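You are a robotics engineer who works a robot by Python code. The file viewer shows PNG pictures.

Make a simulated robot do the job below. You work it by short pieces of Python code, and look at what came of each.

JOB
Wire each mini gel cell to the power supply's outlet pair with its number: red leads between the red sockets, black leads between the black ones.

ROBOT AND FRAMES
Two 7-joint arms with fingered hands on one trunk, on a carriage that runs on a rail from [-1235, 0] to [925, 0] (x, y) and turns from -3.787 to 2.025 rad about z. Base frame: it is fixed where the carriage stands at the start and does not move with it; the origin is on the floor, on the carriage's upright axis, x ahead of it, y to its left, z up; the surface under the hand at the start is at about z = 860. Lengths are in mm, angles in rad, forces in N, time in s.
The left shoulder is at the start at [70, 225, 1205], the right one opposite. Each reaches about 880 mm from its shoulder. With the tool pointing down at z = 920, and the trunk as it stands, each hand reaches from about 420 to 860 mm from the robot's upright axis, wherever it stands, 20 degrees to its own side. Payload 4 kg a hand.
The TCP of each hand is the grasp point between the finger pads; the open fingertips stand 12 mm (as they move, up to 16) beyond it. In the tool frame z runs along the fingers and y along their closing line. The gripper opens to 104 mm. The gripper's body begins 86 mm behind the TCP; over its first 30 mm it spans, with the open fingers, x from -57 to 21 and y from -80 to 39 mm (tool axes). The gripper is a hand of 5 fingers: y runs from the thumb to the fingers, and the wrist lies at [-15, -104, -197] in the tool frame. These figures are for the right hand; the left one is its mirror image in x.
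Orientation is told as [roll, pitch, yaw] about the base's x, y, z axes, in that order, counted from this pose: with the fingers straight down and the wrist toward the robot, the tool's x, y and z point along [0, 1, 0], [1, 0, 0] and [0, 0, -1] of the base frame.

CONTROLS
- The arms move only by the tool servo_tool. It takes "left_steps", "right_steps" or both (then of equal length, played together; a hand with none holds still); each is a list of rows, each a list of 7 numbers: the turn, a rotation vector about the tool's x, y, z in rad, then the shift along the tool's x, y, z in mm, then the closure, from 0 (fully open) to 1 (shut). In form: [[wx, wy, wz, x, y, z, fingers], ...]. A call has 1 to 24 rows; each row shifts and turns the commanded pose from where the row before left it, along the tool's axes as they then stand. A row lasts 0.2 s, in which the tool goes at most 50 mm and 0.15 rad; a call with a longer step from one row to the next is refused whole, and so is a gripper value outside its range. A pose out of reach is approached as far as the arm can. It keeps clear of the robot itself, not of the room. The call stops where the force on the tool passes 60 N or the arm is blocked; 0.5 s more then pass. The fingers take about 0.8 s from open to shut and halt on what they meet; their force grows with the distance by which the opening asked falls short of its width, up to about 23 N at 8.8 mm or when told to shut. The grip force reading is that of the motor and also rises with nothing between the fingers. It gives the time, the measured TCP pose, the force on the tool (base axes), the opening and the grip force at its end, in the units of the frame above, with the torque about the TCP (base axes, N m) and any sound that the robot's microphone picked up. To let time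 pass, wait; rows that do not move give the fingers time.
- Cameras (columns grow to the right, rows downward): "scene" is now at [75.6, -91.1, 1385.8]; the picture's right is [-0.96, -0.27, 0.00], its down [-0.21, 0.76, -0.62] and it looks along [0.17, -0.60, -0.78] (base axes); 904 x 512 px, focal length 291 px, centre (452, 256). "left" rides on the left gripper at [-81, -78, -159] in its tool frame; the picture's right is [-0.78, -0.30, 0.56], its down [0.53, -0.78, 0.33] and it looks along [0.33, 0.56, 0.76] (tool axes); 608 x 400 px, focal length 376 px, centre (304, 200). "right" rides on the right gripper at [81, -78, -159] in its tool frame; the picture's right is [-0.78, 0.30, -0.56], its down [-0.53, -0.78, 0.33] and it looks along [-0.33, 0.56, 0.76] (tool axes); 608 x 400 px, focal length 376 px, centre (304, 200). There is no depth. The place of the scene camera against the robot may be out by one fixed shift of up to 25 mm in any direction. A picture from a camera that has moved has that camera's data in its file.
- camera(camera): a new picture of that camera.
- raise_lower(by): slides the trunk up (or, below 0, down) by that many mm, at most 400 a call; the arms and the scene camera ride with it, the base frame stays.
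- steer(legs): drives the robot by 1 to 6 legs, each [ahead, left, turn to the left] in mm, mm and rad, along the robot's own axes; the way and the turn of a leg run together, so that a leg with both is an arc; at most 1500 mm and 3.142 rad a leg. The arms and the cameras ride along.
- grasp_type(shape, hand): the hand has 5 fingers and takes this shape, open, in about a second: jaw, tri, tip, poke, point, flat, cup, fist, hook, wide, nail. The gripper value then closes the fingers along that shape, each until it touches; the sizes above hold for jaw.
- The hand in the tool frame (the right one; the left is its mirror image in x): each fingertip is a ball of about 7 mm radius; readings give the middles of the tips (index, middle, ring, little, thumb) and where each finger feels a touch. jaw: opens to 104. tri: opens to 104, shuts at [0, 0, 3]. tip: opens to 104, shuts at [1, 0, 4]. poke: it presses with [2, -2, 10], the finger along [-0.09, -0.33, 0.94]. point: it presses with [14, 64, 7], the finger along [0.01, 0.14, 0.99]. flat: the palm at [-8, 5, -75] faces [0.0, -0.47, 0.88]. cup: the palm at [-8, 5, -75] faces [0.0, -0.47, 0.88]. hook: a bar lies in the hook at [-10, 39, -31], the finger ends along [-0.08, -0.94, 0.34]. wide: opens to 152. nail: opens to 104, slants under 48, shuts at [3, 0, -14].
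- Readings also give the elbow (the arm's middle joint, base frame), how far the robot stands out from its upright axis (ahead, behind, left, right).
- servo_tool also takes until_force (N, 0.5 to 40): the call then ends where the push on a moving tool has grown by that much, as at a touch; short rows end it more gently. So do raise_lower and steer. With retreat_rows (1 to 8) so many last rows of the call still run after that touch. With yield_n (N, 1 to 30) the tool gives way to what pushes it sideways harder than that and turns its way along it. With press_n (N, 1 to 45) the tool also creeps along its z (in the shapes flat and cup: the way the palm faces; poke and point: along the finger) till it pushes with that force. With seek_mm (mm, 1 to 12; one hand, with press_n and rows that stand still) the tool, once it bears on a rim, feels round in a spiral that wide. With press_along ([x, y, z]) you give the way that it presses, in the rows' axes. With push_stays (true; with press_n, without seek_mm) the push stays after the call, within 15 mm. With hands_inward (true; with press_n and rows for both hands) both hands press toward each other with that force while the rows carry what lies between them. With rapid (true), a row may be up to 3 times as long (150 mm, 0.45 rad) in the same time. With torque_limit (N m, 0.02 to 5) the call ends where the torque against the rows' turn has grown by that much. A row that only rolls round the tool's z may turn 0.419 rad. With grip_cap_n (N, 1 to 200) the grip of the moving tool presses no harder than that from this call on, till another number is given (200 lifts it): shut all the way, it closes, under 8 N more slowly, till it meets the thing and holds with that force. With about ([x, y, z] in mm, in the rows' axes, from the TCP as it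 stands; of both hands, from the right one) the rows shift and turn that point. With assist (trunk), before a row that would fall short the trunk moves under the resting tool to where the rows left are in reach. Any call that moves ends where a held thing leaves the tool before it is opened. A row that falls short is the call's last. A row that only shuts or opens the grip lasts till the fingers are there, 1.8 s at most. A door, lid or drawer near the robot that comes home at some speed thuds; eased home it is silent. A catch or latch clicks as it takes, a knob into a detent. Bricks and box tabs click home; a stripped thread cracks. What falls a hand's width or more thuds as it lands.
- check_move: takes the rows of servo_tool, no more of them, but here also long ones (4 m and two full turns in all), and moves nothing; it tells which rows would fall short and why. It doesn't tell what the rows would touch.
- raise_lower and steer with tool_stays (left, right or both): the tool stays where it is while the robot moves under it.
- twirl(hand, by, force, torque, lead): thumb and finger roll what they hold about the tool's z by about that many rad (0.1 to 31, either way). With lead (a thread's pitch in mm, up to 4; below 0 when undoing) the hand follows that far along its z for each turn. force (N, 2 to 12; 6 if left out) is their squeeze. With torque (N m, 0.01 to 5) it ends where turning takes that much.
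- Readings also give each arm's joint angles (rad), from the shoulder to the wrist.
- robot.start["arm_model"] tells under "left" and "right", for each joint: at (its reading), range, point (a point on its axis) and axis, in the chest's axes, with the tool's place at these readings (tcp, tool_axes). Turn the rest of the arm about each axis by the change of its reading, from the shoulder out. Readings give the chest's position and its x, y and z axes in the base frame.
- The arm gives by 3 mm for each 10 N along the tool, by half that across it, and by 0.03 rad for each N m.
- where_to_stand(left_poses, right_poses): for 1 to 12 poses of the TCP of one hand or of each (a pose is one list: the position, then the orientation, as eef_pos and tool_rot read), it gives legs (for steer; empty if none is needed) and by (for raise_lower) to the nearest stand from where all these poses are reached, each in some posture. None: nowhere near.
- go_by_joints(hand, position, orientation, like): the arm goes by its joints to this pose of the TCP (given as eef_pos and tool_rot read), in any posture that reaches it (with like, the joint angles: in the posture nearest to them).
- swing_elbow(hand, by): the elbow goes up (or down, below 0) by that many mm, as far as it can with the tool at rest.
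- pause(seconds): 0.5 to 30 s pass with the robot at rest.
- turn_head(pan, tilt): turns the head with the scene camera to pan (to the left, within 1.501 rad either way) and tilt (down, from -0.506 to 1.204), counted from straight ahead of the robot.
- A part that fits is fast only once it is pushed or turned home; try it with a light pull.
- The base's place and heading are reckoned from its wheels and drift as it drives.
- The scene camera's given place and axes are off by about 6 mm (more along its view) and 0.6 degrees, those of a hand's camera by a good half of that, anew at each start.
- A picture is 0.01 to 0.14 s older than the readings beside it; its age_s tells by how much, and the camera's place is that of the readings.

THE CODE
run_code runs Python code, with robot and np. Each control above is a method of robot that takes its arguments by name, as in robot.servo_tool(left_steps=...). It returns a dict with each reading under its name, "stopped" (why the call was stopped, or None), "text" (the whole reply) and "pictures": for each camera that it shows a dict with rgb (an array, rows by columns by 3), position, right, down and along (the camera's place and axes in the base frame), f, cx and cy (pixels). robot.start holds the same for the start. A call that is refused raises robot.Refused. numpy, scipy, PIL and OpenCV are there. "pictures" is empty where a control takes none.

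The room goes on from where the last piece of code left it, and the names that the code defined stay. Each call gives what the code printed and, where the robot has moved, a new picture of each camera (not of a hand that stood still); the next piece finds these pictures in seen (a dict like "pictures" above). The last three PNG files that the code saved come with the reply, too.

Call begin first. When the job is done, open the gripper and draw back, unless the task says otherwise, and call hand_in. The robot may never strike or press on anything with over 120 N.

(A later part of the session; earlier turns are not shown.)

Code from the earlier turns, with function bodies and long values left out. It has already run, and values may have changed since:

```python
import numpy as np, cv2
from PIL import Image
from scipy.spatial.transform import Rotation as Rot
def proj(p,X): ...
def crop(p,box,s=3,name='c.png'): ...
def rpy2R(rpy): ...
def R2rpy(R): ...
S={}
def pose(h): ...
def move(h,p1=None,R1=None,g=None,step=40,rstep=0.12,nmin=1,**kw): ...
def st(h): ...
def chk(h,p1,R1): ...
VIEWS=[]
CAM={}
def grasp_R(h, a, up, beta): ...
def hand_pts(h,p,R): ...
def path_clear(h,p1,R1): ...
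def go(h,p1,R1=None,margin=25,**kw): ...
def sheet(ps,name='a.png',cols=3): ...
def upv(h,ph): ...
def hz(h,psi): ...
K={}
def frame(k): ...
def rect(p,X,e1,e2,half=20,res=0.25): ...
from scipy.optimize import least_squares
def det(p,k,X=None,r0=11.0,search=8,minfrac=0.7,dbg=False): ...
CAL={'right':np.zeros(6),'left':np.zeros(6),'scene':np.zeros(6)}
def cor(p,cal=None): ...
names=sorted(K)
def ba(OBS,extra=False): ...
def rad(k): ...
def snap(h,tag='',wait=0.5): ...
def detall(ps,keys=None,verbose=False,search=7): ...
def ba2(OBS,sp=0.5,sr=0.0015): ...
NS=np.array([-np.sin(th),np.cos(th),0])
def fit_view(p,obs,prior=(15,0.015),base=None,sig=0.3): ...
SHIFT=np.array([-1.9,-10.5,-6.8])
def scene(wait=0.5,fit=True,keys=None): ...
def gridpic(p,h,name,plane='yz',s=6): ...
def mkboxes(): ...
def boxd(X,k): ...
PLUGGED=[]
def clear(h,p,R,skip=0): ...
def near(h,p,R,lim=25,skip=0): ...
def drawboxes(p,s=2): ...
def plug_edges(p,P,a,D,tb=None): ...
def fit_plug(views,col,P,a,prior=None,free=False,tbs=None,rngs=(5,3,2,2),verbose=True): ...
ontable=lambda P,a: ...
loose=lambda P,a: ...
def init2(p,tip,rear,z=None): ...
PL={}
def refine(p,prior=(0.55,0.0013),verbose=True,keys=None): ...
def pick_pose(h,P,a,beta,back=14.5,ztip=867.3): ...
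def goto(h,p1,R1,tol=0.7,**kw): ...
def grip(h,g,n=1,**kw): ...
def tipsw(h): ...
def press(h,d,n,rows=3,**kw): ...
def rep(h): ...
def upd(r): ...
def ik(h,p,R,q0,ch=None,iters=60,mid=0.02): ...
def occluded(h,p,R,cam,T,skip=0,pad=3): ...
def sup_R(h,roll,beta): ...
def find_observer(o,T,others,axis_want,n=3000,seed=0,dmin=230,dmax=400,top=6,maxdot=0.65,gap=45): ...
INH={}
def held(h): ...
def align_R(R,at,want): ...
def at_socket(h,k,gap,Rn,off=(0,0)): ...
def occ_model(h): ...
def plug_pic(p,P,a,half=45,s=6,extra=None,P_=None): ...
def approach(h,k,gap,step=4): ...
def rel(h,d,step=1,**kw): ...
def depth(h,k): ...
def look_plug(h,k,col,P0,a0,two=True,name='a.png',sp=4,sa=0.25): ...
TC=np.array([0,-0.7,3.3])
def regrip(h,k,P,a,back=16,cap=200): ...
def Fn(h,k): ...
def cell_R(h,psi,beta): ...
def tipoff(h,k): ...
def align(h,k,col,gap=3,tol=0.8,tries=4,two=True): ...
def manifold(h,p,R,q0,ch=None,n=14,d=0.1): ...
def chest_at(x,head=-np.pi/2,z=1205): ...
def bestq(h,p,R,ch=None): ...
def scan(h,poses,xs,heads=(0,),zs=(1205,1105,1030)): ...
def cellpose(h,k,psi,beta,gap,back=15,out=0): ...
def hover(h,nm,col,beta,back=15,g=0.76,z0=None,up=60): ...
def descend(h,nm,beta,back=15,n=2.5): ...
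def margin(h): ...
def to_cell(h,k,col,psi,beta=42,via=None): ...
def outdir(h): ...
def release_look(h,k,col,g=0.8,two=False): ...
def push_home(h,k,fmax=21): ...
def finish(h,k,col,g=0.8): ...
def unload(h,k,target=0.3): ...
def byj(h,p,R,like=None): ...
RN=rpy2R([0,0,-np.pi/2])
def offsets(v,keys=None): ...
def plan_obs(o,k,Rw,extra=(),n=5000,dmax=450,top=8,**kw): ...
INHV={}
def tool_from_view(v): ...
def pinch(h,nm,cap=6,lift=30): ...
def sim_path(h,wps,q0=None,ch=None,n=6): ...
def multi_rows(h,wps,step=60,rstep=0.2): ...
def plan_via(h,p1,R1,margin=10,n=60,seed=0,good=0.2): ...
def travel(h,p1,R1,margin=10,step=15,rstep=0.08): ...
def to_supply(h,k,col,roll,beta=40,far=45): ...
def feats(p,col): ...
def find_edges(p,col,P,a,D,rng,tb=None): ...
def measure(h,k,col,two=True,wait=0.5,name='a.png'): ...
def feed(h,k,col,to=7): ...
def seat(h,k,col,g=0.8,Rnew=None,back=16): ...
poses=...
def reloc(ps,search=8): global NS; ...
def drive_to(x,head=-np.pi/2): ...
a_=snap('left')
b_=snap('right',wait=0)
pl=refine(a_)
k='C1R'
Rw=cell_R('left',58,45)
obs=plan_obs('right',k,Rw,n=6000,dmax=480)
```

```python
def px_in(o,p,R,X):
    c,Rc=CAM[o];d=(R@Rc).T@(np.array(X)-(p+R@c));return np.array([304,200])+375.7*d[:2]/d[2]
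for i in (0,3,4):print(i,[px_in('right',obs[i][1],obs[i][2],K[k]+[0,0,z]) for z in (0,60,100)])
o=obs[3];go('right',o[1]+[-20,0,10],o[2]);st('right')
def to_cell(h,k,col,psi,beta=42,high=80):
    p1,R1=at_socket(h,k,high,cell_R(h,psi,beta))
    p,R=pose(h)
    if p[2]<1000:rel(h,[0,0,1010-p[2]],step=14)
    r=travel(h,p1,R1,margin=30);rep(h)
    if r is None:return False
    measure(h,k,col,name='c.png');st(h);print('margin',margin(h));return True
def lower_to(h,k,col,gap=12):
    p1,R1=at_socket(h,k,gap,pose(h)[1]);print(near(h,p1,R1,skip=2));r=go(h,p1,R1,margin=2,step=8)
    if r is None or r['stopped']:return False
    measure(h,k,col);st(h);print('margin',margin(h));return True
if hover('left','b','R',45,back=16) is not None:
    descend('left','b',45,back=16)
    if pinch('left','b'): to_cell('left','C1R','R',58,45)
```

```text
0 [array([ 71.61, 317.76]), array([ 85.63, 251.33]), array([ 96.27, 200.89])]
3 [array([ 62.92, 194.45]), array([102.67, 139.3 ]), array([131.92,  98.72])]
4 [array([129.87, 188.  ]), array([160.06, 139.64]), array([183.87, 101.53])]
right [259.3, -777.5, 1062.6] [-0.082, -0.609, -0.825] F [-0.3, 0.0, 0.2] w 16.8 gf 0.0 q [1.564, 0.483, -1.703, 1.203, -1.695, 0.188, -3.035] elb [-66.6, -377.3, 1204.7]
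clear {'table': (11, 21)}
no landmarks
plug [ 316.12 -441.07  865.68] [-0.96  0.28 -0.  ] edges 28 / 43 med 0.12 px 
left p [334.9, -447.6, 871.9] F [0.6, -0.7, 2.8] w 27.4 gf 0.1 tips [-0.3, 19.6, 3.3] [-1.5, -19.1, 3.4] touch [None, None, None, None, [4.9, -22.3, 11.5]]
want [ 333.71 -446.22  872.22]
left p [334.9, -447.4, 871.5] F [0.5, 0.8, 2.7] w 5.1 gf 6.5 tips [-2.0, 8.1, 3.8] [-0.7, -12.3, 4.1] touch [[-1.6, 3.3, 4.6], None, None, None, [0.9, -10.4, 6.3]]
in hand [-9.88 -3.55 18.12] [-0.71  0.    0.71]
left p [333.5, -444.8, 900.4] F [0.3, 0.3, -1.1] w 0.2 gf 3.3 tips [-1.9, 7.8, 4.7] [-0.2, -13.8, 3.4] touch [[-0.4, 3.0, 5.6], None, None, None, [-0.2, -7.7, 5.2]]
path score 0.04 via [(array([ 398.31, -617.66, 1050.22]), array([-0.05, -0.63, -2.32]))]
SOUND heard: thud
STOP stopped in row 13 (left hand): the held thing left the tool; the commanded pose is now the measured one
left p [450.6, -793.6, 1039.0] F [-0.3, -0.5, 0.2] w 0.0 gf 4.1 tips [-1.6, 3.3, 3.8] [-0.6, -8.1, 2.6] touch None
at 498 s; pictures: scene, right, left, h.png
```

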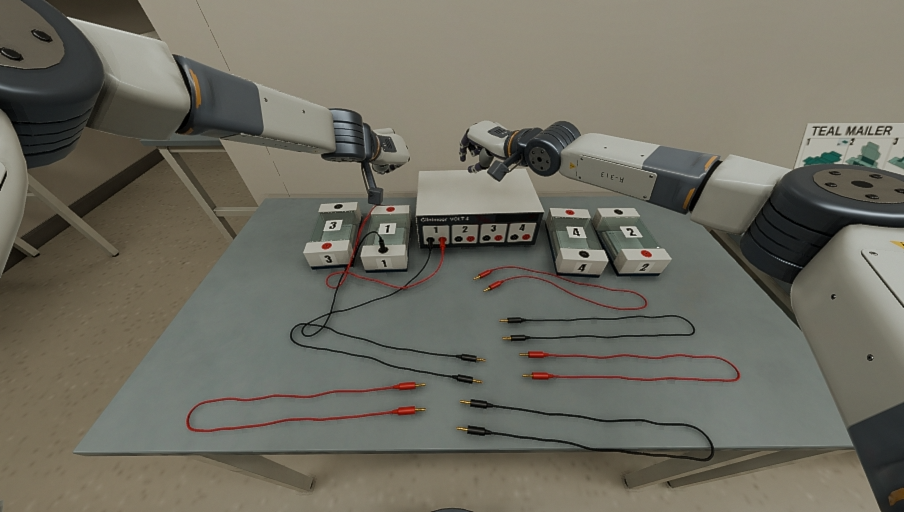

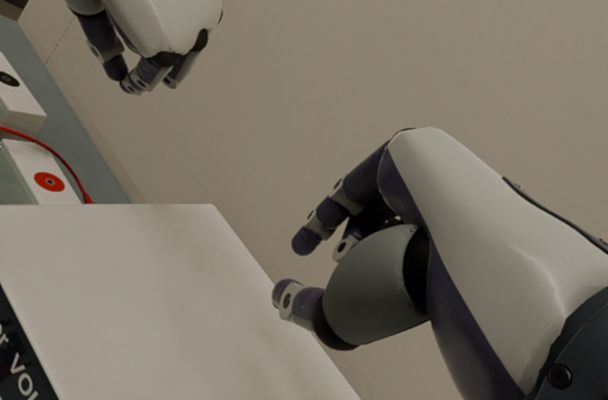

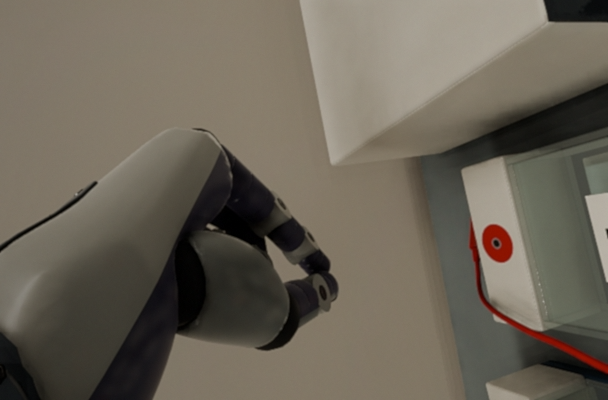

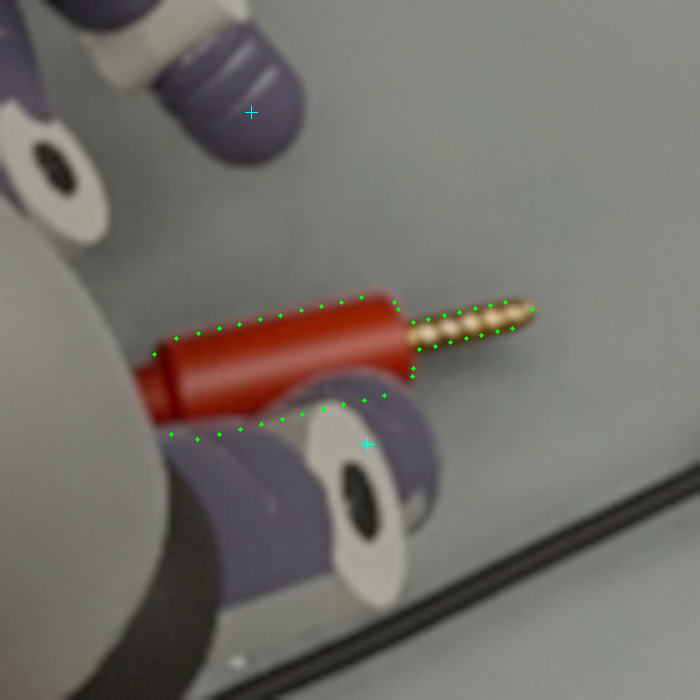

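```python
print(S['left_joint angles'])
go('right',[150,-680,1130],rpy2R([-0.1,-0.4,-1.0]))
grip('left',0.76)
travel('left',[530,-780,1090],grasp_R('left',[-1,-0.3,0],[0,0,1],np.radians(0)),margin=40,step=30,rstep=0.12);st('left')
pl=refine(snap('left'));ps=scene()
crop(ps,(270,170,500,370),5,'b.png')
```

```text
[2.039, 0.255, -2.574, 1.25, -1.99, 0.218, -2.782]
path score 0.24 via [(array([ 487.23, -772.9 , 1108.67]), array([ 0.37, -0.47, -1.64]))]
left [530.4, -778.5, 1088.2] [-0.003, 0.0, -1.275] F [0.0, 0.2, -1.4] w 25.4 gf 0.0 q [1.838, 0.421, -1.883, 0.932, -1.744, 1.114, -2.25] elb [645.6, -383.7, 1285.7]
view 103 ['C1R', 'C3B'] d [ 0.28  0.49 -0.67 -0.68  0.78  0.82] 0.06
scene fit 16 0.08 [-0.49  0.56 -1.22]
at 506 s; pictures: scene, right, left, b.png
```

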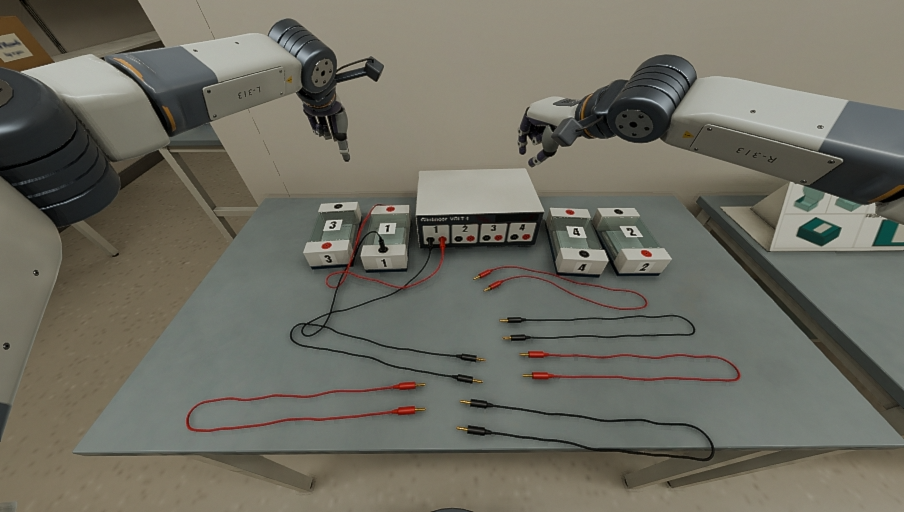

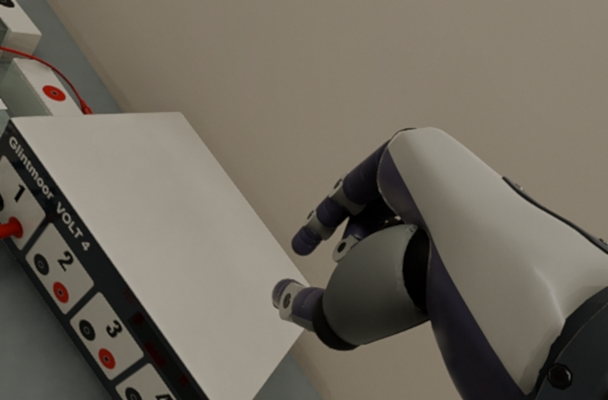

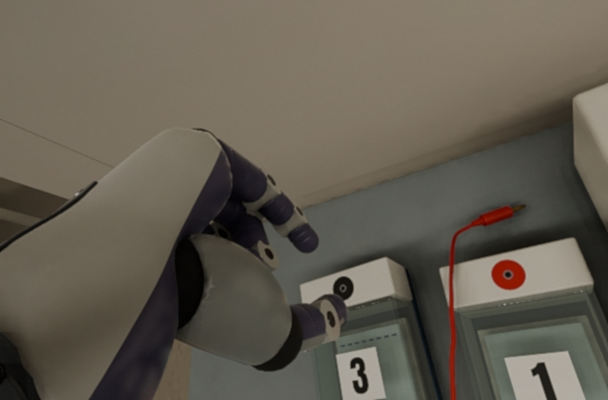

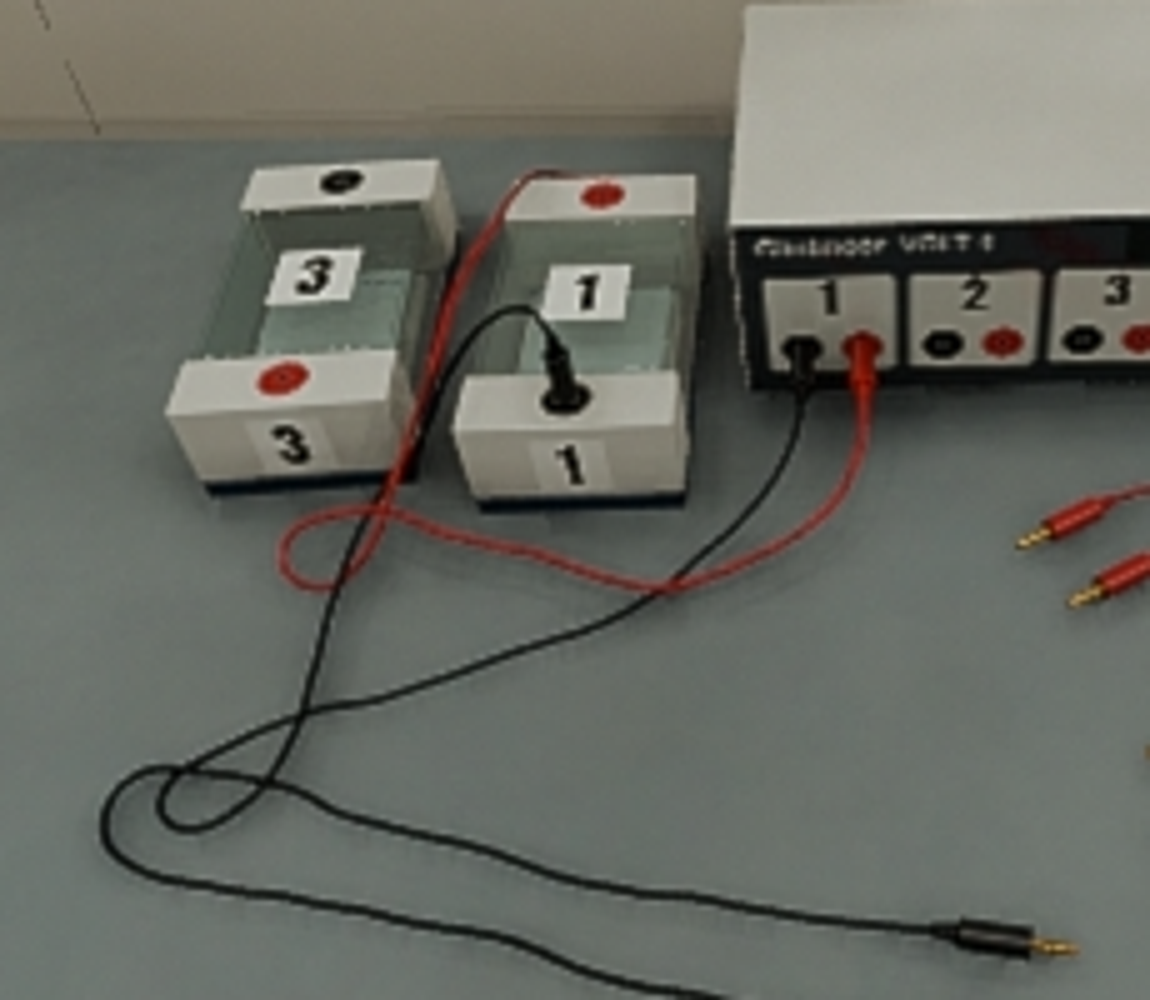

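```python
P,a=init2(pl,(527,205),(481,220));print(P,a)
go('left',[480,-800,1060],grasp_R('left',[-1,-0.2,0],[0,0.15,1],np.radians(10)));st('left')
pl2=refine(snap('left'))
for v in (pl,pl2):v.pop('occ',None)
P,a=fit_plug([pl,pl2],'R',P,a,loose,rngs=(6,4,2,2));PL['b']=(P,a)
sheet([plug_pic(pl,P,a),plug_pic(pl2,P,a)],cols=2)
for b in (0,15,30,42):
    p1,R1=pick_pose('left',P,a,b,back=15,ztip=870);print(b,near('left',p1,R1,skip=2),bestq('left',p1,R1)[:2],chk('left',p1,R1)[:80])
```

```text
[ 448.   -864.64  865.8 ] [-1.   -0.09  0.  ]
left [480.2, -799.5, 1060.1] [-0.17, -0.147, -1.376] F [0.2, -0.1, -0.2] w 25.4 gf 0.1 q [1.761, 0.454, -1.866, 1.045, -1.871, 0.836, -2.101] elb [654.6, -380.3, 1257.1]
view 105 ['C1R'] d [ 0.22 -1.29  0.26  1.75  0.21 -0.56] 0.03
plug [ 446.29 -863.59  868.43] [-0.8  -0.28 -0.54] edges 83 / 86 med 0.12 px 
0 {'c1': (-1, 9), 'table': (17, 2)} (-1, None) left hand would fall short: row 3, 4 (row 3: the arm is stretched; short by 16.0
15 {'c1': (-5, 9), 'table': (17, 7)} (-1, None) left hand would fall short: row 4 (row 4: the arm is stretched; short by 42.0 mm
30 {'c1': (-9, 9), 'c3': (11, 23), 'table': (15, 7)} (-1, None) left hand would fall short: row 4 (row 4: the arm is stretched; short by 24.0 mm
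42 {'c1': (-11, 9), 'c3': (-6, 25), 'table': (13, 7)} (-1, None) left hand would fall short: row 4 (row 4: the arm is stretched; short by 18.0 mm
at 507 s; pictures: scene, left, a.png
```

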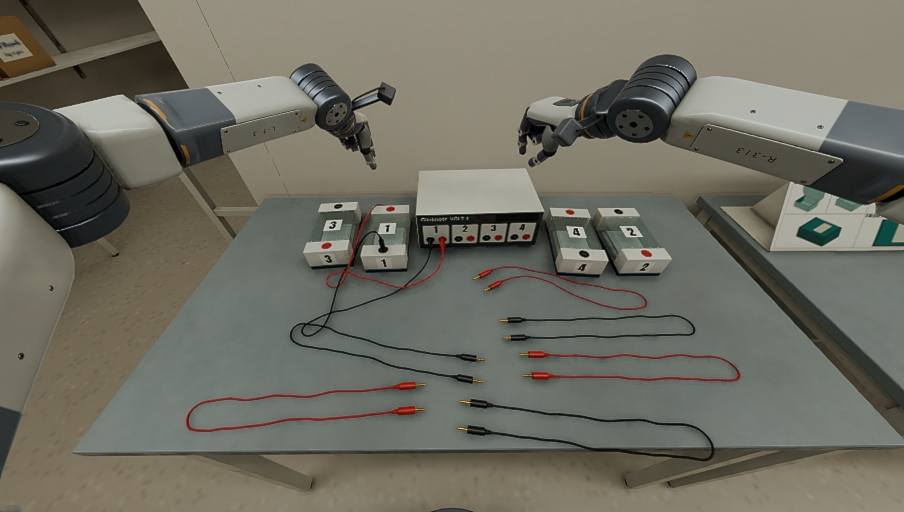

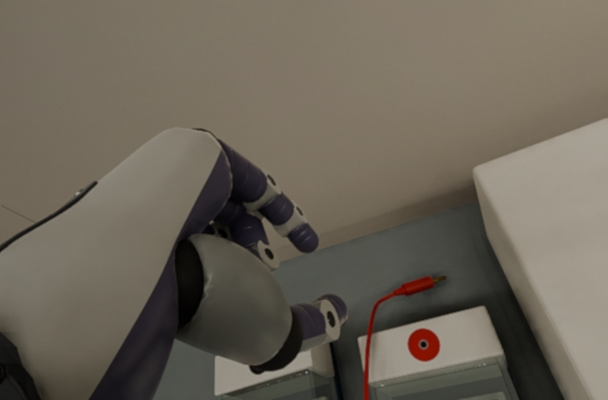

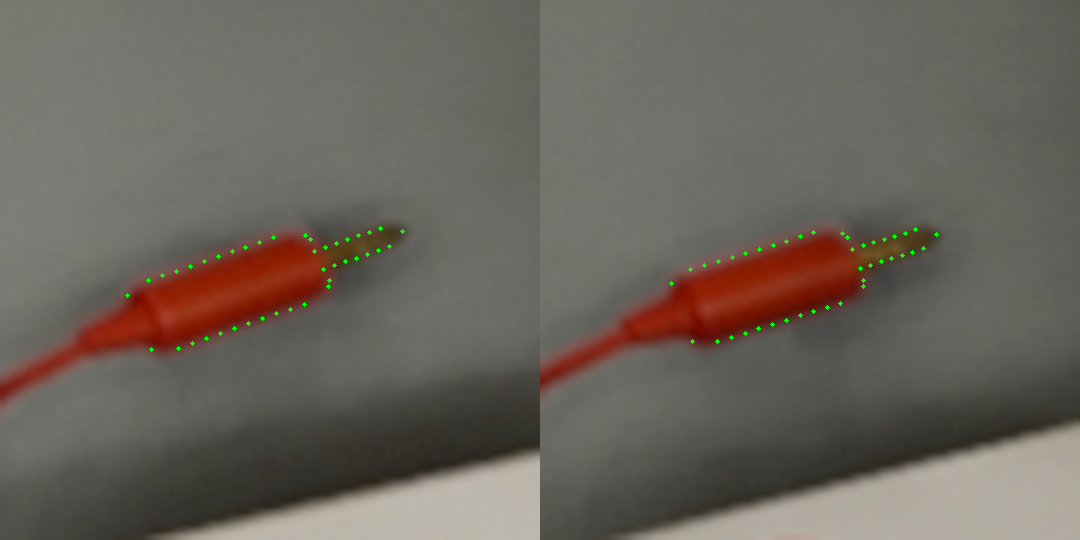

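```python
ontip=lambda P,a:np.array([(P[2]+a[2]*16-862.0)/0.3])
P,a=fit_plug([pl,pl2],'R',P,a,ontip,rngs=(3,2,2));PL['b']=(P,a)
def air_pose(h,P,a,beta,roll,back=15):
    up=np.array([0,0,1.])-a*a[2];up/=np.linalg.norm(up)
    up=Rot.from_rotvec(a*np.radians(roll)*(1 if h=='right' else -1)).as_matrix()@up
    R=grasp_R(h,a,up,np.radians(beta));return P-a*back-R@TC,R
for beta in (35,45):
    for roll in (0,10,20):
        p1,R1=air_pose('left',P,a,beta,roll);print(beta,roll,p1,R2rpy(R1),near('left',p1,R1,lim=40,skip=2))
poses=[air_pose('left',P,a,45,15),cellpose('left','C1R',58,45,12),cellpose('left','C1R',58,45,50),cellpose('left','C1R',58,52,0)]
scan('left',poses,(340,420,500,580),heads=(-0.3,-0.5,-0.7),zs=(1205,1130))
```

```text
plug [ 446.29 -862.69  870.76] [-0.78 -0.29 -0.56] edges 86 / 86 med 0.15 px 
35 0 [ 458.27 -859.03  882.44] [-0.02  0.   -1.22] {'c1': (3, 9), 'table': (26, 7)}
35 10 [ 458.51 -859.43  882.3 ] [-0.01  0.14 -1.12] {'c1': (12, 9), 'table': (23, 2)}
35 20 [ 458.78 -859.78  882.11] [ 0.01  0.29 -1.02] {'c1': (20, 8), 'table': (19, 2), 'wall': (38, 6)}
45 0 [ 458.81 -858.84  882.38] [-0.19  0.   -1.22] {'c1': (0, 9), 'c3': (37, 21), 'table': (26, 7)}
45 10 [ 459.02 -859.18  882.25] [-0.19  0.14 -1.12] {'c1': (9, 9), 'c3': (35, 21), 'table': (23, 2)}
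45 20 [ 459.27 -859.47  882.06] [-0.16  0.29 -1.02] {'c1': (17, 8), 'c3': (33, 21), 'table': (19, 2)}
   z 1205 dh -0.3 ['-1.00  0.29  0.22  0.20', '-1.00  0.33  0.32  0.29', '-1.00  0.41  0.36  0.32', '-1.00  0.39  0.33  0.27']
   z 1205 dh -0.5 [' 0.76  0.22  0.12  0.12', ' 0.67  0.24  0.27  0.28', ' 0.42  0.29  0.38  0.38', '-1.00  0.38  0.42  0.41']
   z 1205 dh -0.7 [' 0.82  0.14 -1.00  0.02', ' 0.83  0.19  0.17  0.21', ' 0.84  0.21  0.30  0.35', ' 0.61  0.28  0.36  0.40']
   z 1130 dh -0.3 [' 0.41  0.14  0.03 -1.00', '-1.00  0.24  0.16  0.12', '-1.00  0.29  0.21  0.17', '-1.00  0.26  0.18  0.14']
   z 1130 dh -0.5 [' 0.84  0.02 -1.00 -1.00', ' 0.76  0.19  0.11  0.11', ' 0.56  0.30  0.23  0.23', '-1.00  0.35  0.28  0.28']
   z 1130 dh -0.7 [' 0.83 -1.00 -1.00 -1.00', ' 0.84  0.07 -1.00 -1.00', ' 0.81  0.24  0.15  0.18', ' 0.70  0.34  0.27  0.29']
at 507 s; pictures: none, as the robot has not moved
```

```python
go('left',[560,-620,1120],RN);go('right',[50,-560,1150],RN)
drive_to(490,-np.pi/2-0.6)
SHIFT0=SHIFT.copy()
def set_shift():
    global SHIFT
    SHIFT=Rot.from_rotvec([0,0,S['robot x, y, heading'][2]+np.pi/2]).as_matrix()@SHIFT0
set_shift()
upd(robot.turn_head(pan=0.55,tilt=0.8))
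st('left');st('right')
travel('left',[500,-740,1090],grasp_R('left',[-1,-0.3,0],[0,0,1],np.radians(5)),margin=40,step=30,rstep=0.12)
a_=snap('left')
travel('right',[130,-600,1120],rpy2R([-0.1,-0.2,-1.3]),margin=40,step=30,rstep=0.12)
b_=snap('right');reloc([a_,b_],search=10);ps=scene()
print(offsets(refine(a_)),offsets(refine(b_)))
```

```text
drive None [490.7, 2.5, -2.187]
left [354.2, -657.4, 1122.3] [0.001, -0.003, -2.175] F [1.2, 0.2, 0.5] w 25.4 gf 0.1 q [2.063, 0.922, -1.901, 1.726, -1.752, 1.145, -2.274] elb [738.4, -496.7, 1303.9]
right [-28.0, -313.3, 1148.3] [-0.001, -0.001, -2.184] F [0.0, -1.0, -0.4] w 16.8 gf 0.0 q [2.021, 1.009, -1.698, 1.927, -1.775, 1.332, -2.194] elb [-61.5, 85.5, 1291.7]
path score 0.36 via []
NO PATH 0 (-1, 0)
reloc 4 [0.75 1.05 2.38] rms 0.05
reloc 4 [ 0.   -0.    0.04] rms 0.05
scene fit 16 0.07 [ 4.52 -1.1  -1.06]
view 106 ['C1R', 'C3B'] d [-0.42  0.    0.05  0.33 -0.83  0.75] 0.04
view 107 ['C2R', 'C4B'] d [ 0.34  0.01  0.16  0.11  1.31 -0.09] 0.05
{'C1R': [-0.0, -0.0], 'C3B': [-0.0, 0.1]} {'C2R': [0.0, 0.1], 'C4B': [0.0, -0.1]}
at 520 s; pictures: scene, right, left
```

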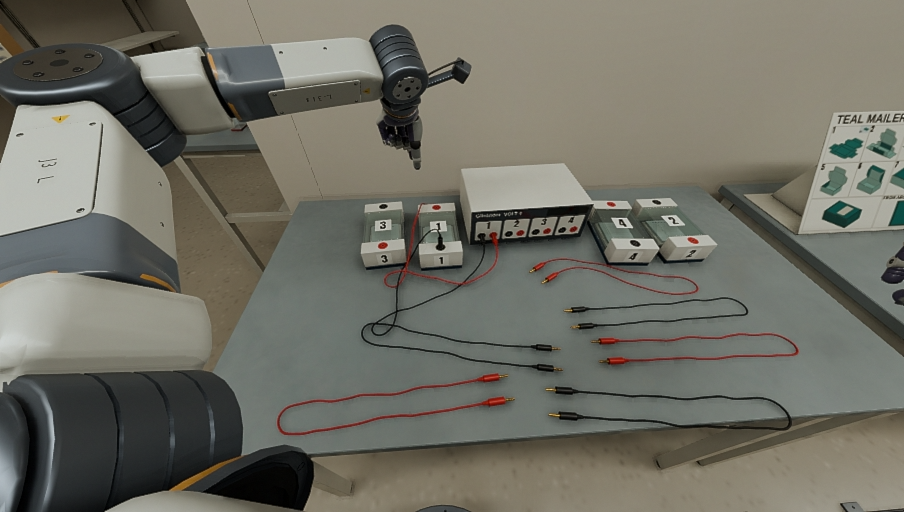

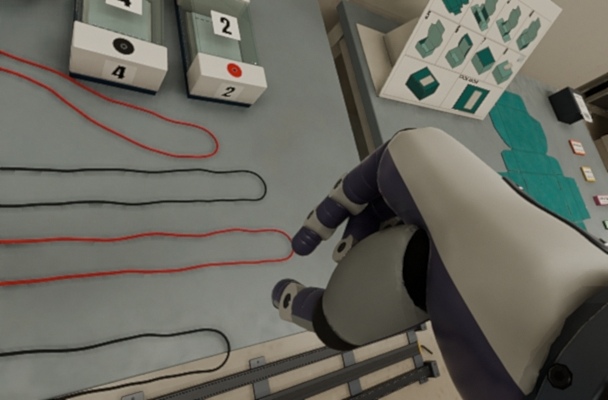

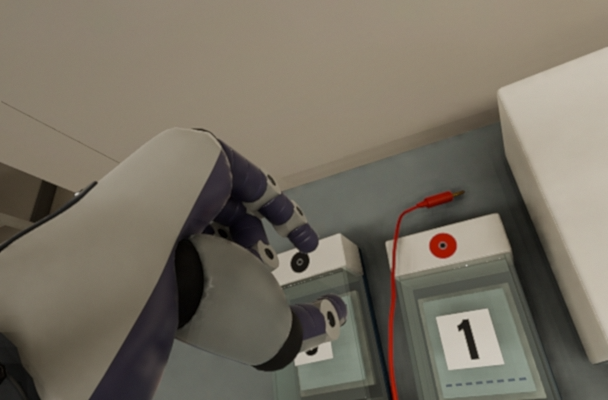

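```python
SHIFT=SHIFT0.copy()
v1=refine(a_)
p1,R1=air_pose('left',*PL['b'],46,15)
go('left',p1+[60,10,120],R1);v2=refine(snap('left'))
go('left',p1+[0,0,70],R1,margin=15,step=15);v3=refine(snap('left'));v3['occ']=occ_model('left')
P,a=fit_plug([v1,v2,v3],'R',*PL['b'],ontip,rngs=(5,3,2,2));PL['b']=(P,a)
sheet([plug_pic(v,P,a) for v in (v1,v2,v3)]);st('left')
k='C1R';Rw=cell_R('left',58,48)
obs=plan_obs('right',k,Rw,extra=[pose('left'),(p1,R1)],n=6000,dmax=520)
```

```text
view 106 ['C1R', 'C3B'] d [-0.42  0.    0.05  0.33 -0.83  0.75] 0.04
view 109 ['C1R'] d [-1.11  0.19  0.19 -0.13 -1.2   0.59] 0.03
no landmarks
plug [ 447.   -862.25  868.69] [-0.81 -0.28 -0.51] edges 123 / 129 med 0.45 px 
left [459.9, -855.5, 953.9] [-0.193, 0.221, -1.067] F [0.0, -0.4, 0.5] w 25.4 gf 0.1 q [1.646, 0.75, -1.922, 0.871, -1.717, 1.096, -1.723] elb [663.3, -525.5, 1222.4]
[6000 2542 1151  341  249    0]
0 427 [ 348.84 -602.32 1033.81] [ 0.94  1.28 -2.32] v [ 0.68 -0.4  -0.61] vn -0.61 [108.02  96.1 ] [ 1.45 -0.06 -1.48  0.83 -1.05  1.15 -1.45] 0.34 every row is in reach
 (79, 'supply')
1 450 [ 279.4  -636.13  955.78] [ 0.93  0.99 -2.47] v [ 0.77 -0.43 -0.47] vn -0.47 [ 70.04 263.82] [ 1.35  0.   -1.5   0.86 -1.35  0.9  -1.46] 0.41 every row is in reach
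 (45, 'supply')
2 466 [ 304.04 -627.58 1002.49] [ 1.03  1.06 -2.41] v [ 0.72 -0.43 -0.54] vn -0.54 [129.21 212.83] [ 1.4   0.04 -1.5   0.99 -1.31  0.89 -1.32] 0.45 every row is in reach
 (54, 'supply')
3 471 [ 295.74 -610.14  939.88] [ 1.11  0.61 -1.85] v [ 0.72 -0.52 -0.46] vn -0.46 [103.14 102.61] [ 1.24  0.   -1.39  0.79 -1.18  0.89 -2.32] 0.41 every row is in reach
 (41, 'supply')
4 475 [ 319.31 -606.59 1084.1 ] [ 1.61  1.01 -1.5 ] v [ 0.7  -0.36 -0.62] vn -0.62 [241.18  57.66] [ 1.43 -0.07 -1.37  0.64 -0.81  1.22 -2.01] 0.33 every row is in reach
 (91, 'supply')
5 477 [ 229.97 -645.34 1013.76] [ 0.77  0.93 -2.49] v [ 0.76 -0.31 -0.57] vn -0.57 [ 78.14 262.3 ] [ 1.49 -0.1  -1.48  0.54 -1.23  1.16 -1.74] 0.3 every row is in reach
 (42, 'supply')
6 483 [ 322.54 -603.27  964.53] [ 0.96  0.54 -1.98] v [ 0.59 -0.57 -0.57] vn -0.57 [122.22 102.  ] [ 1.34  0.07 -1.51  1.08 -1.43  0.77 -1.93] 0.47 every row is in reach
 (52, 'supply')
7 491 [ 322.94 -714.25 1087.5 ] [ 0.7  -0.36 -1.81] v [ 0.36 -0.56 -0.75] vn -0.75 [154.7  323.36] [ 1.57 -0.1  -1.65  0.9  -1.68  0.31 -2.28] 0.3 every row is in reach
 (98, 'supply')
at 526 s; pictures: scene, left, a.png
```

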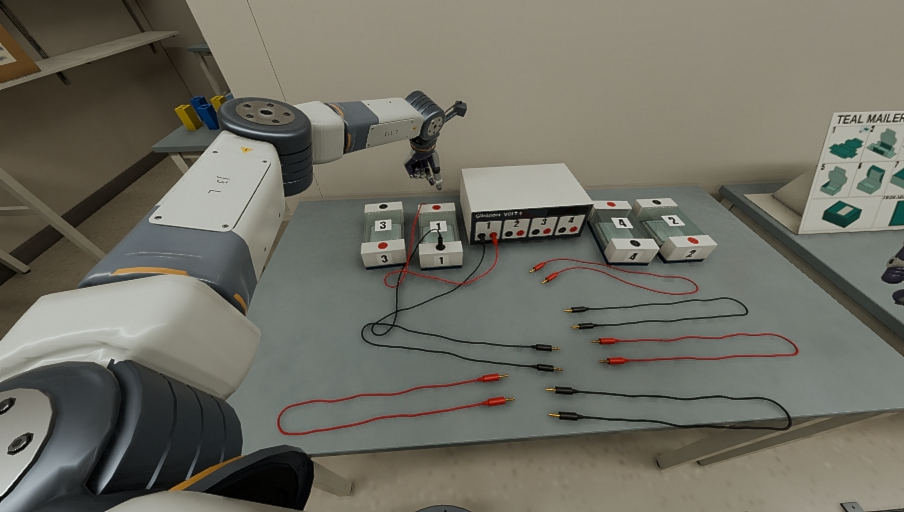

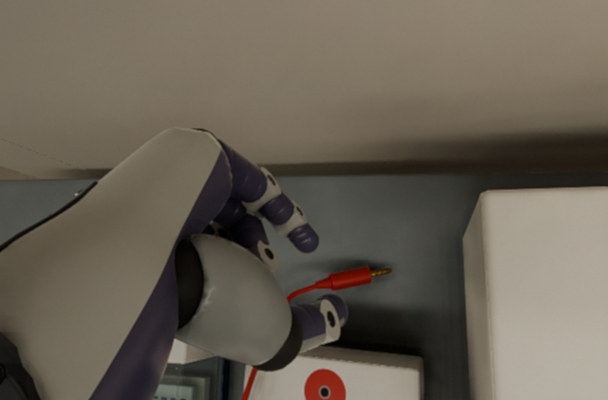

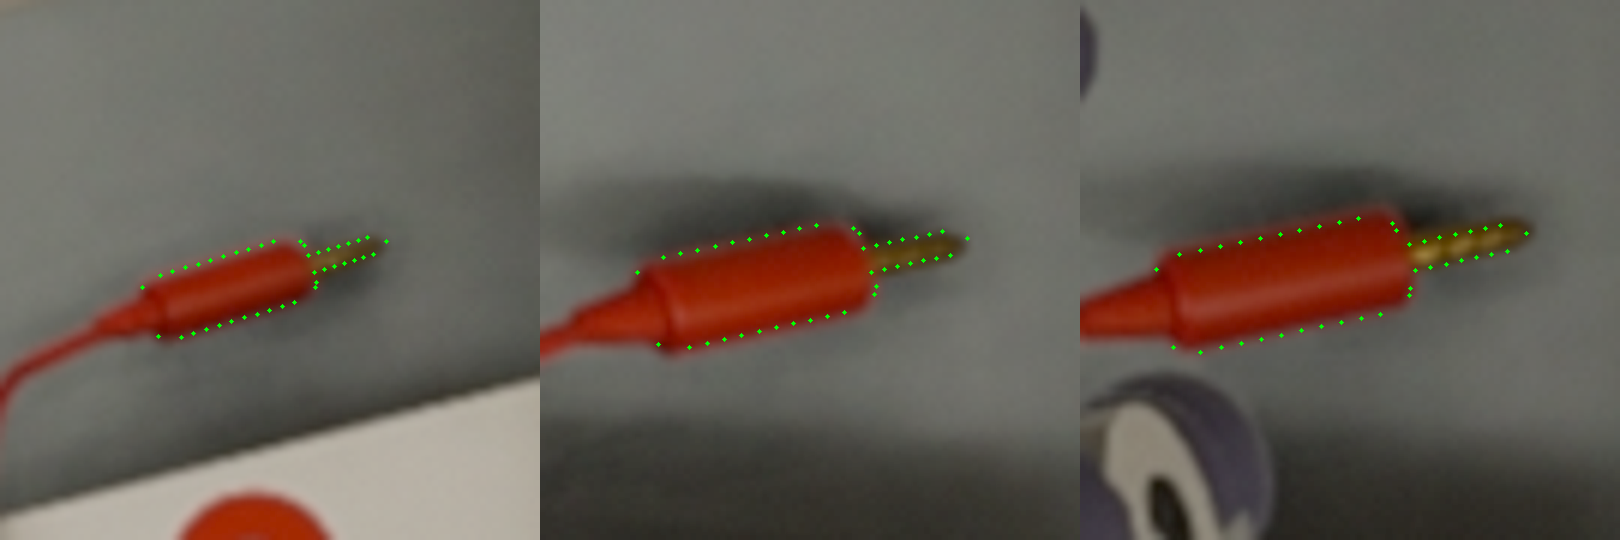

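```python
o=obs[5]
travel('right',o[1]+[-20,20,90],o[2],margin=40,step=30,rstep=0.12) and go('right',o[1],o[2]);st('right')
p1,R1=air_pose('left',*PL['b'],46,15);upv_=R1@np.array([0,0,-1.])
goto('left',p1+upv_*22,R1,margin=8,step=10);rep('left')
v4=refine(snap('left'));v4['occ']=occ_model('left')
P0,a0=PL['b']
P,a=fit_plug([v4],'R',P0,a0,lambda P,a:np.r_[(P[2]-869.6)/0.3,(a[2]+0.52)/0.01],rngs=(5,3,2,2));PL['b']=(P,a)
p1,R1=air_pose('left',P,a,46,15);print(p1,near('left',p1,R1,skip=2))
goto('left',p1,R1,margin=5,step=4);rep('left')
v5=refine(snap('left'));Image.fromarray(plug_pic(v5,P,a,extra=tipsw('left'),half=70,s=6)).save('a.png')
```

```text
path score 0.36 via []
right [227.8, -641.3, 1013.6] [0.775, 0.928, -2.487] F [0.0, 0.4, 0.1] w 16.8 gf 0.1 q [1.492, -0.08, -1.482, 0.564, -1.232, 1.15, -1.735] elb [114.3, -233.2, 1185.1]
left p [467.5, -860.6, 899.6] F [-1.0, 1.1, 0.1] w 25.4 gf 0.0 tips [-0.7, 18.8, 4.3] [-0.2, -19.5, 3.0] touch None
no landmarks
plug [ 446.08 -862.85  869.66] [-0.8  -0.27 -0.54] edges 39 / 43 med 0.29 px 
[ 459.36 -859.72  880.67] {'c1': (13, 9), 'table': (19, 2)}
left p [458.7, -860.8, 880.2] F [0.1, 0.0, 0.4] w 25.4 gf 0.0 tips [-0.7, 18.8, 4.3] [-0.2, -19.5, 3.0] touch None
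no landmarks
at 539 s; pictures: scene, right, left, a.png
```

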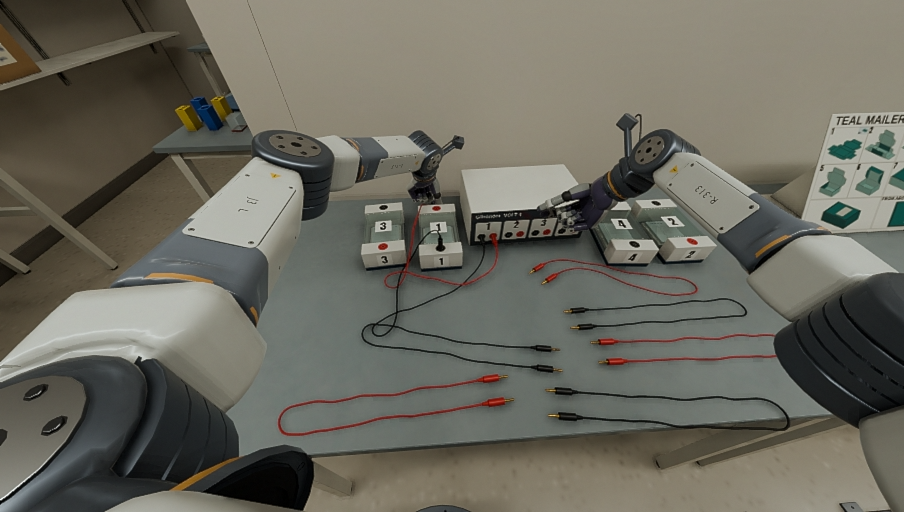

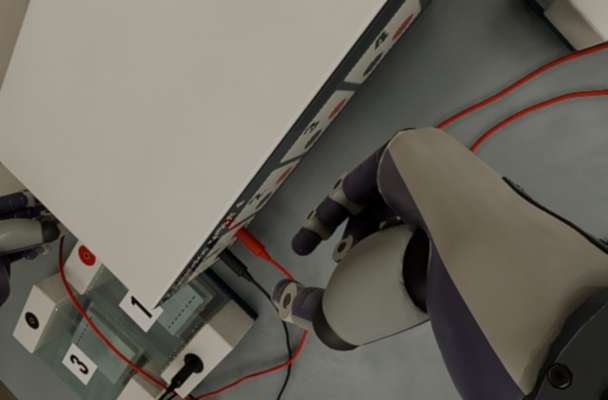

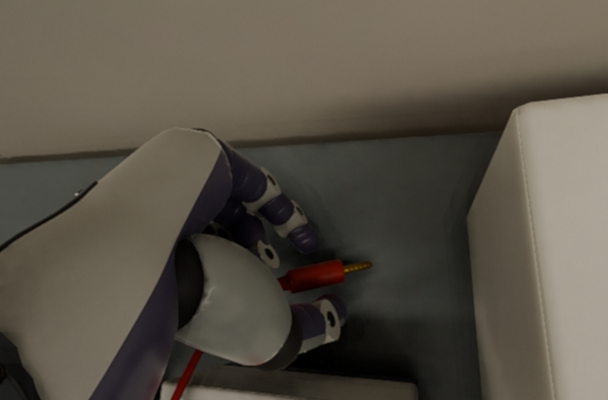

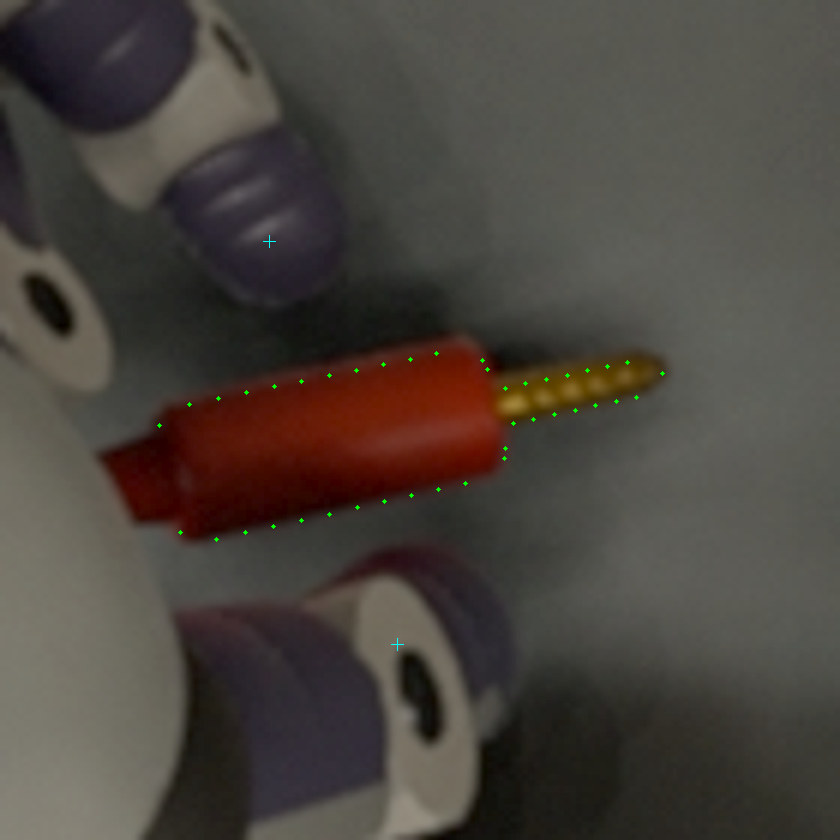

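```python
grip('left',1.0,2,grip_cap_n=8);rep('left')
p,R=pose('left');Pt=R.T@(P-p);at=R.T@a;t=S['left_touch'];Pt[1]=(t[0][1]+t[4][1])/2;INH['left']=(Pt,at);INHV['left']=None;print(INH['left'])
r=rel('left',[0,-4,40],step=5);rep('left')
r=rel('left',[0,0,60],step=8);rep('left')
p1,R1=at_socket('left',k,30,cell_R('left',58,46));print(p1,pose('left')[0])
r=travel('left',p1,R1,margin=15,step=8,rstep=0.05);rep('left')
if r: measure('left',k,'R');st('left');print(margin('left'))
```

```text
left p [459.0, -860.8, 880.2] F [-0.6, 0.1, -0.8] w 10.8 gf 8.4 tips [-0.7, 11.3, 3.0] [-0.7, -9.2, 2.4] touch [[-0.9, 7.5, 4.2], None, None, None, [-1.0, -3.9, 2.5]]
(array([-9.76,  1.8 , 13.59]), array([-0.7 ,  0.  ,  0.72]))
left p [458.3, -865.8, 919.5] F [-0.8, 0.1, -0.6] w 10.9 gf 7.9 tips [-0.7, 11.3, 3.0] [-1.0, -9.4, 3.2] touch [[-0.2, 8.7, 4.1], None, None, None, [0.1, -2.7, 2.7]]
left p [459.0, -864.7, 980.5] F [0.6, 0.6, -1.0] w 10.9 gf 8.0 tips [-0.7, 11.3, 3.0] [-1.0, -9.4, 3.2] touch [[-0.7, 7.4, 4.0], None, None, None, [-0.7, -3.9, 1.3]]
[ 459.16 -791.18  984.34] [ 459.  -864.7  980.5]
path score 0.36 via []
left p [458.4, -790.9, 984.3] F [0.1, 0.2, 0.2] w 10.6 gf 8.2 tips [-1.0, 11.7, 2.8] [0.0, -10.9, 3.1] touch [[0.2, 7.3, 3.9], None, None, None, [-0.1, -4.0, 2.8]]
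plug [ 458.91 -794.93  968.08] [-0.02  0.06 -1.  ] edges 44 / 90 med 0.17 px 
in hand [-7.63  2.36 12.73] [-0.74 -0.02  0.67] | tip off [-0.4   0.45] gap 30.3 tilt deg [-1.09  3.62]
left [458.2, -791.0, 984.2] [0.77, -0.002, -2.577] F [-1.0, 0.0, 0.5] w 10.6 gf 7.9 q [1.859, 0.983, -2.213, 1.658, -2.541, 0.843, -2.557] elb [748.5, -507.1, 1261.6]
(np.float64(0.32), 5, np.float64(0.843))
at 554 s; pictures: scene, left, a.png
```

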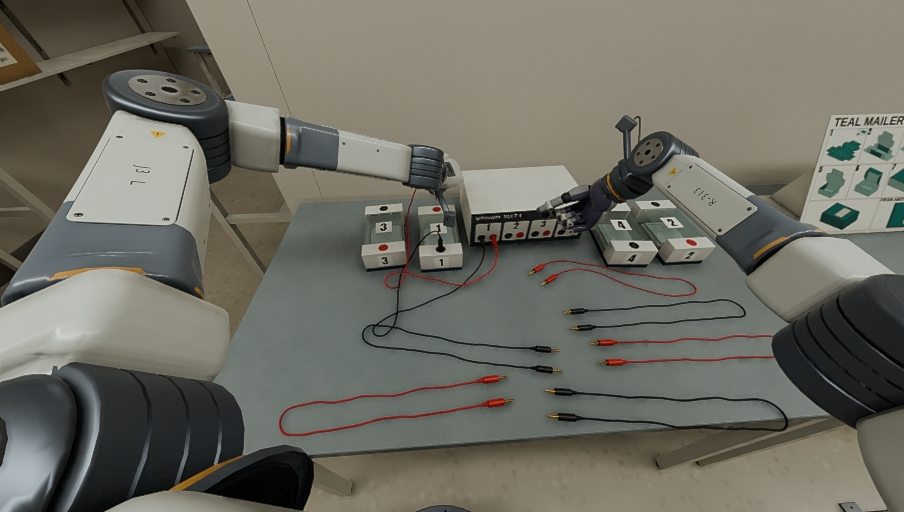

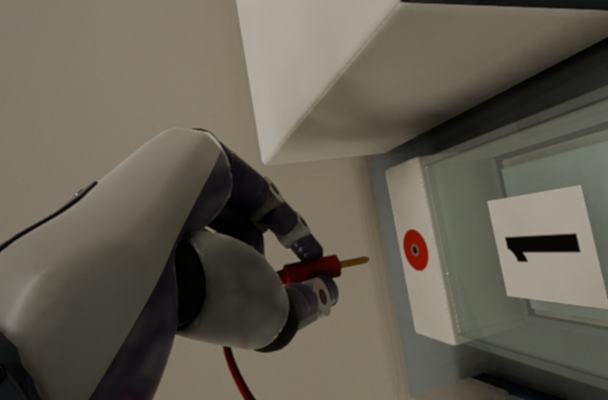

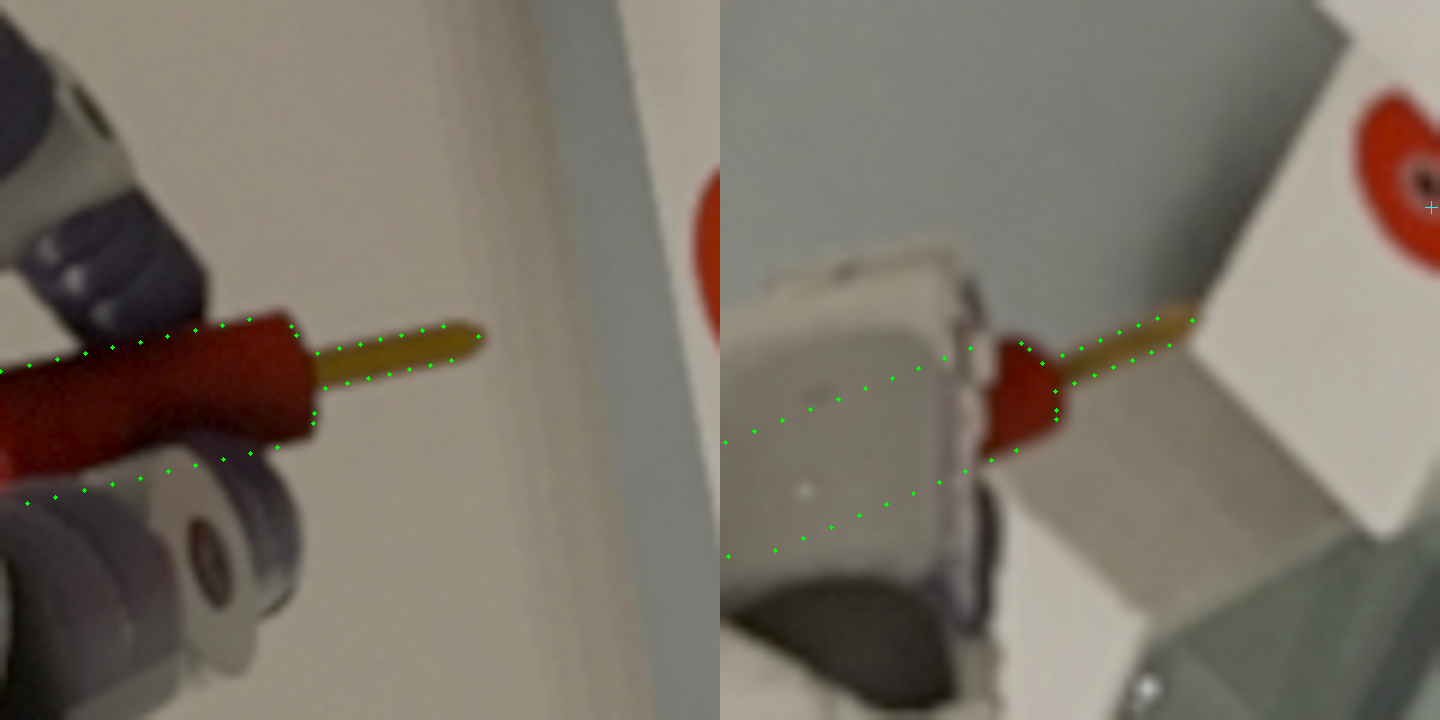

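```python
vo=VIEWS[-1];vw=VIEWS[-2];print(vo['h'],vw['h'])
print(offsets(cor(vo)));v=refine(vo);print(offsets(v))
print(offsets(cor(vw)));v2=refine(vw);print(offsets(v2))
im=np.array(Image.fromarray(vo['rgb']).resize((608*2,800),Image.BICUBIC))
for kk in names:
    for vv,c in ((cor(vo),(255,255,0)),(v,(0,255,255))):
        u=proj(vv,K[kk])*2;cv2.drawMarker(im,(int(u[0]),int(u[1])),c,cv2.MARKER_CROSS,8,1)
Image.fromarray(im).save('b.png')
```

```text
right left
{}
no landmarks
{}
{'C1R': [-1.5, -1.8]}
view 113 ['C1R'] d [ 0.95  1.23 -0.34 -1.11  1.03  0.17] 0.03
{'C1R': [-0.0, -0.0]}
at 554 s; pictures: b.png
```

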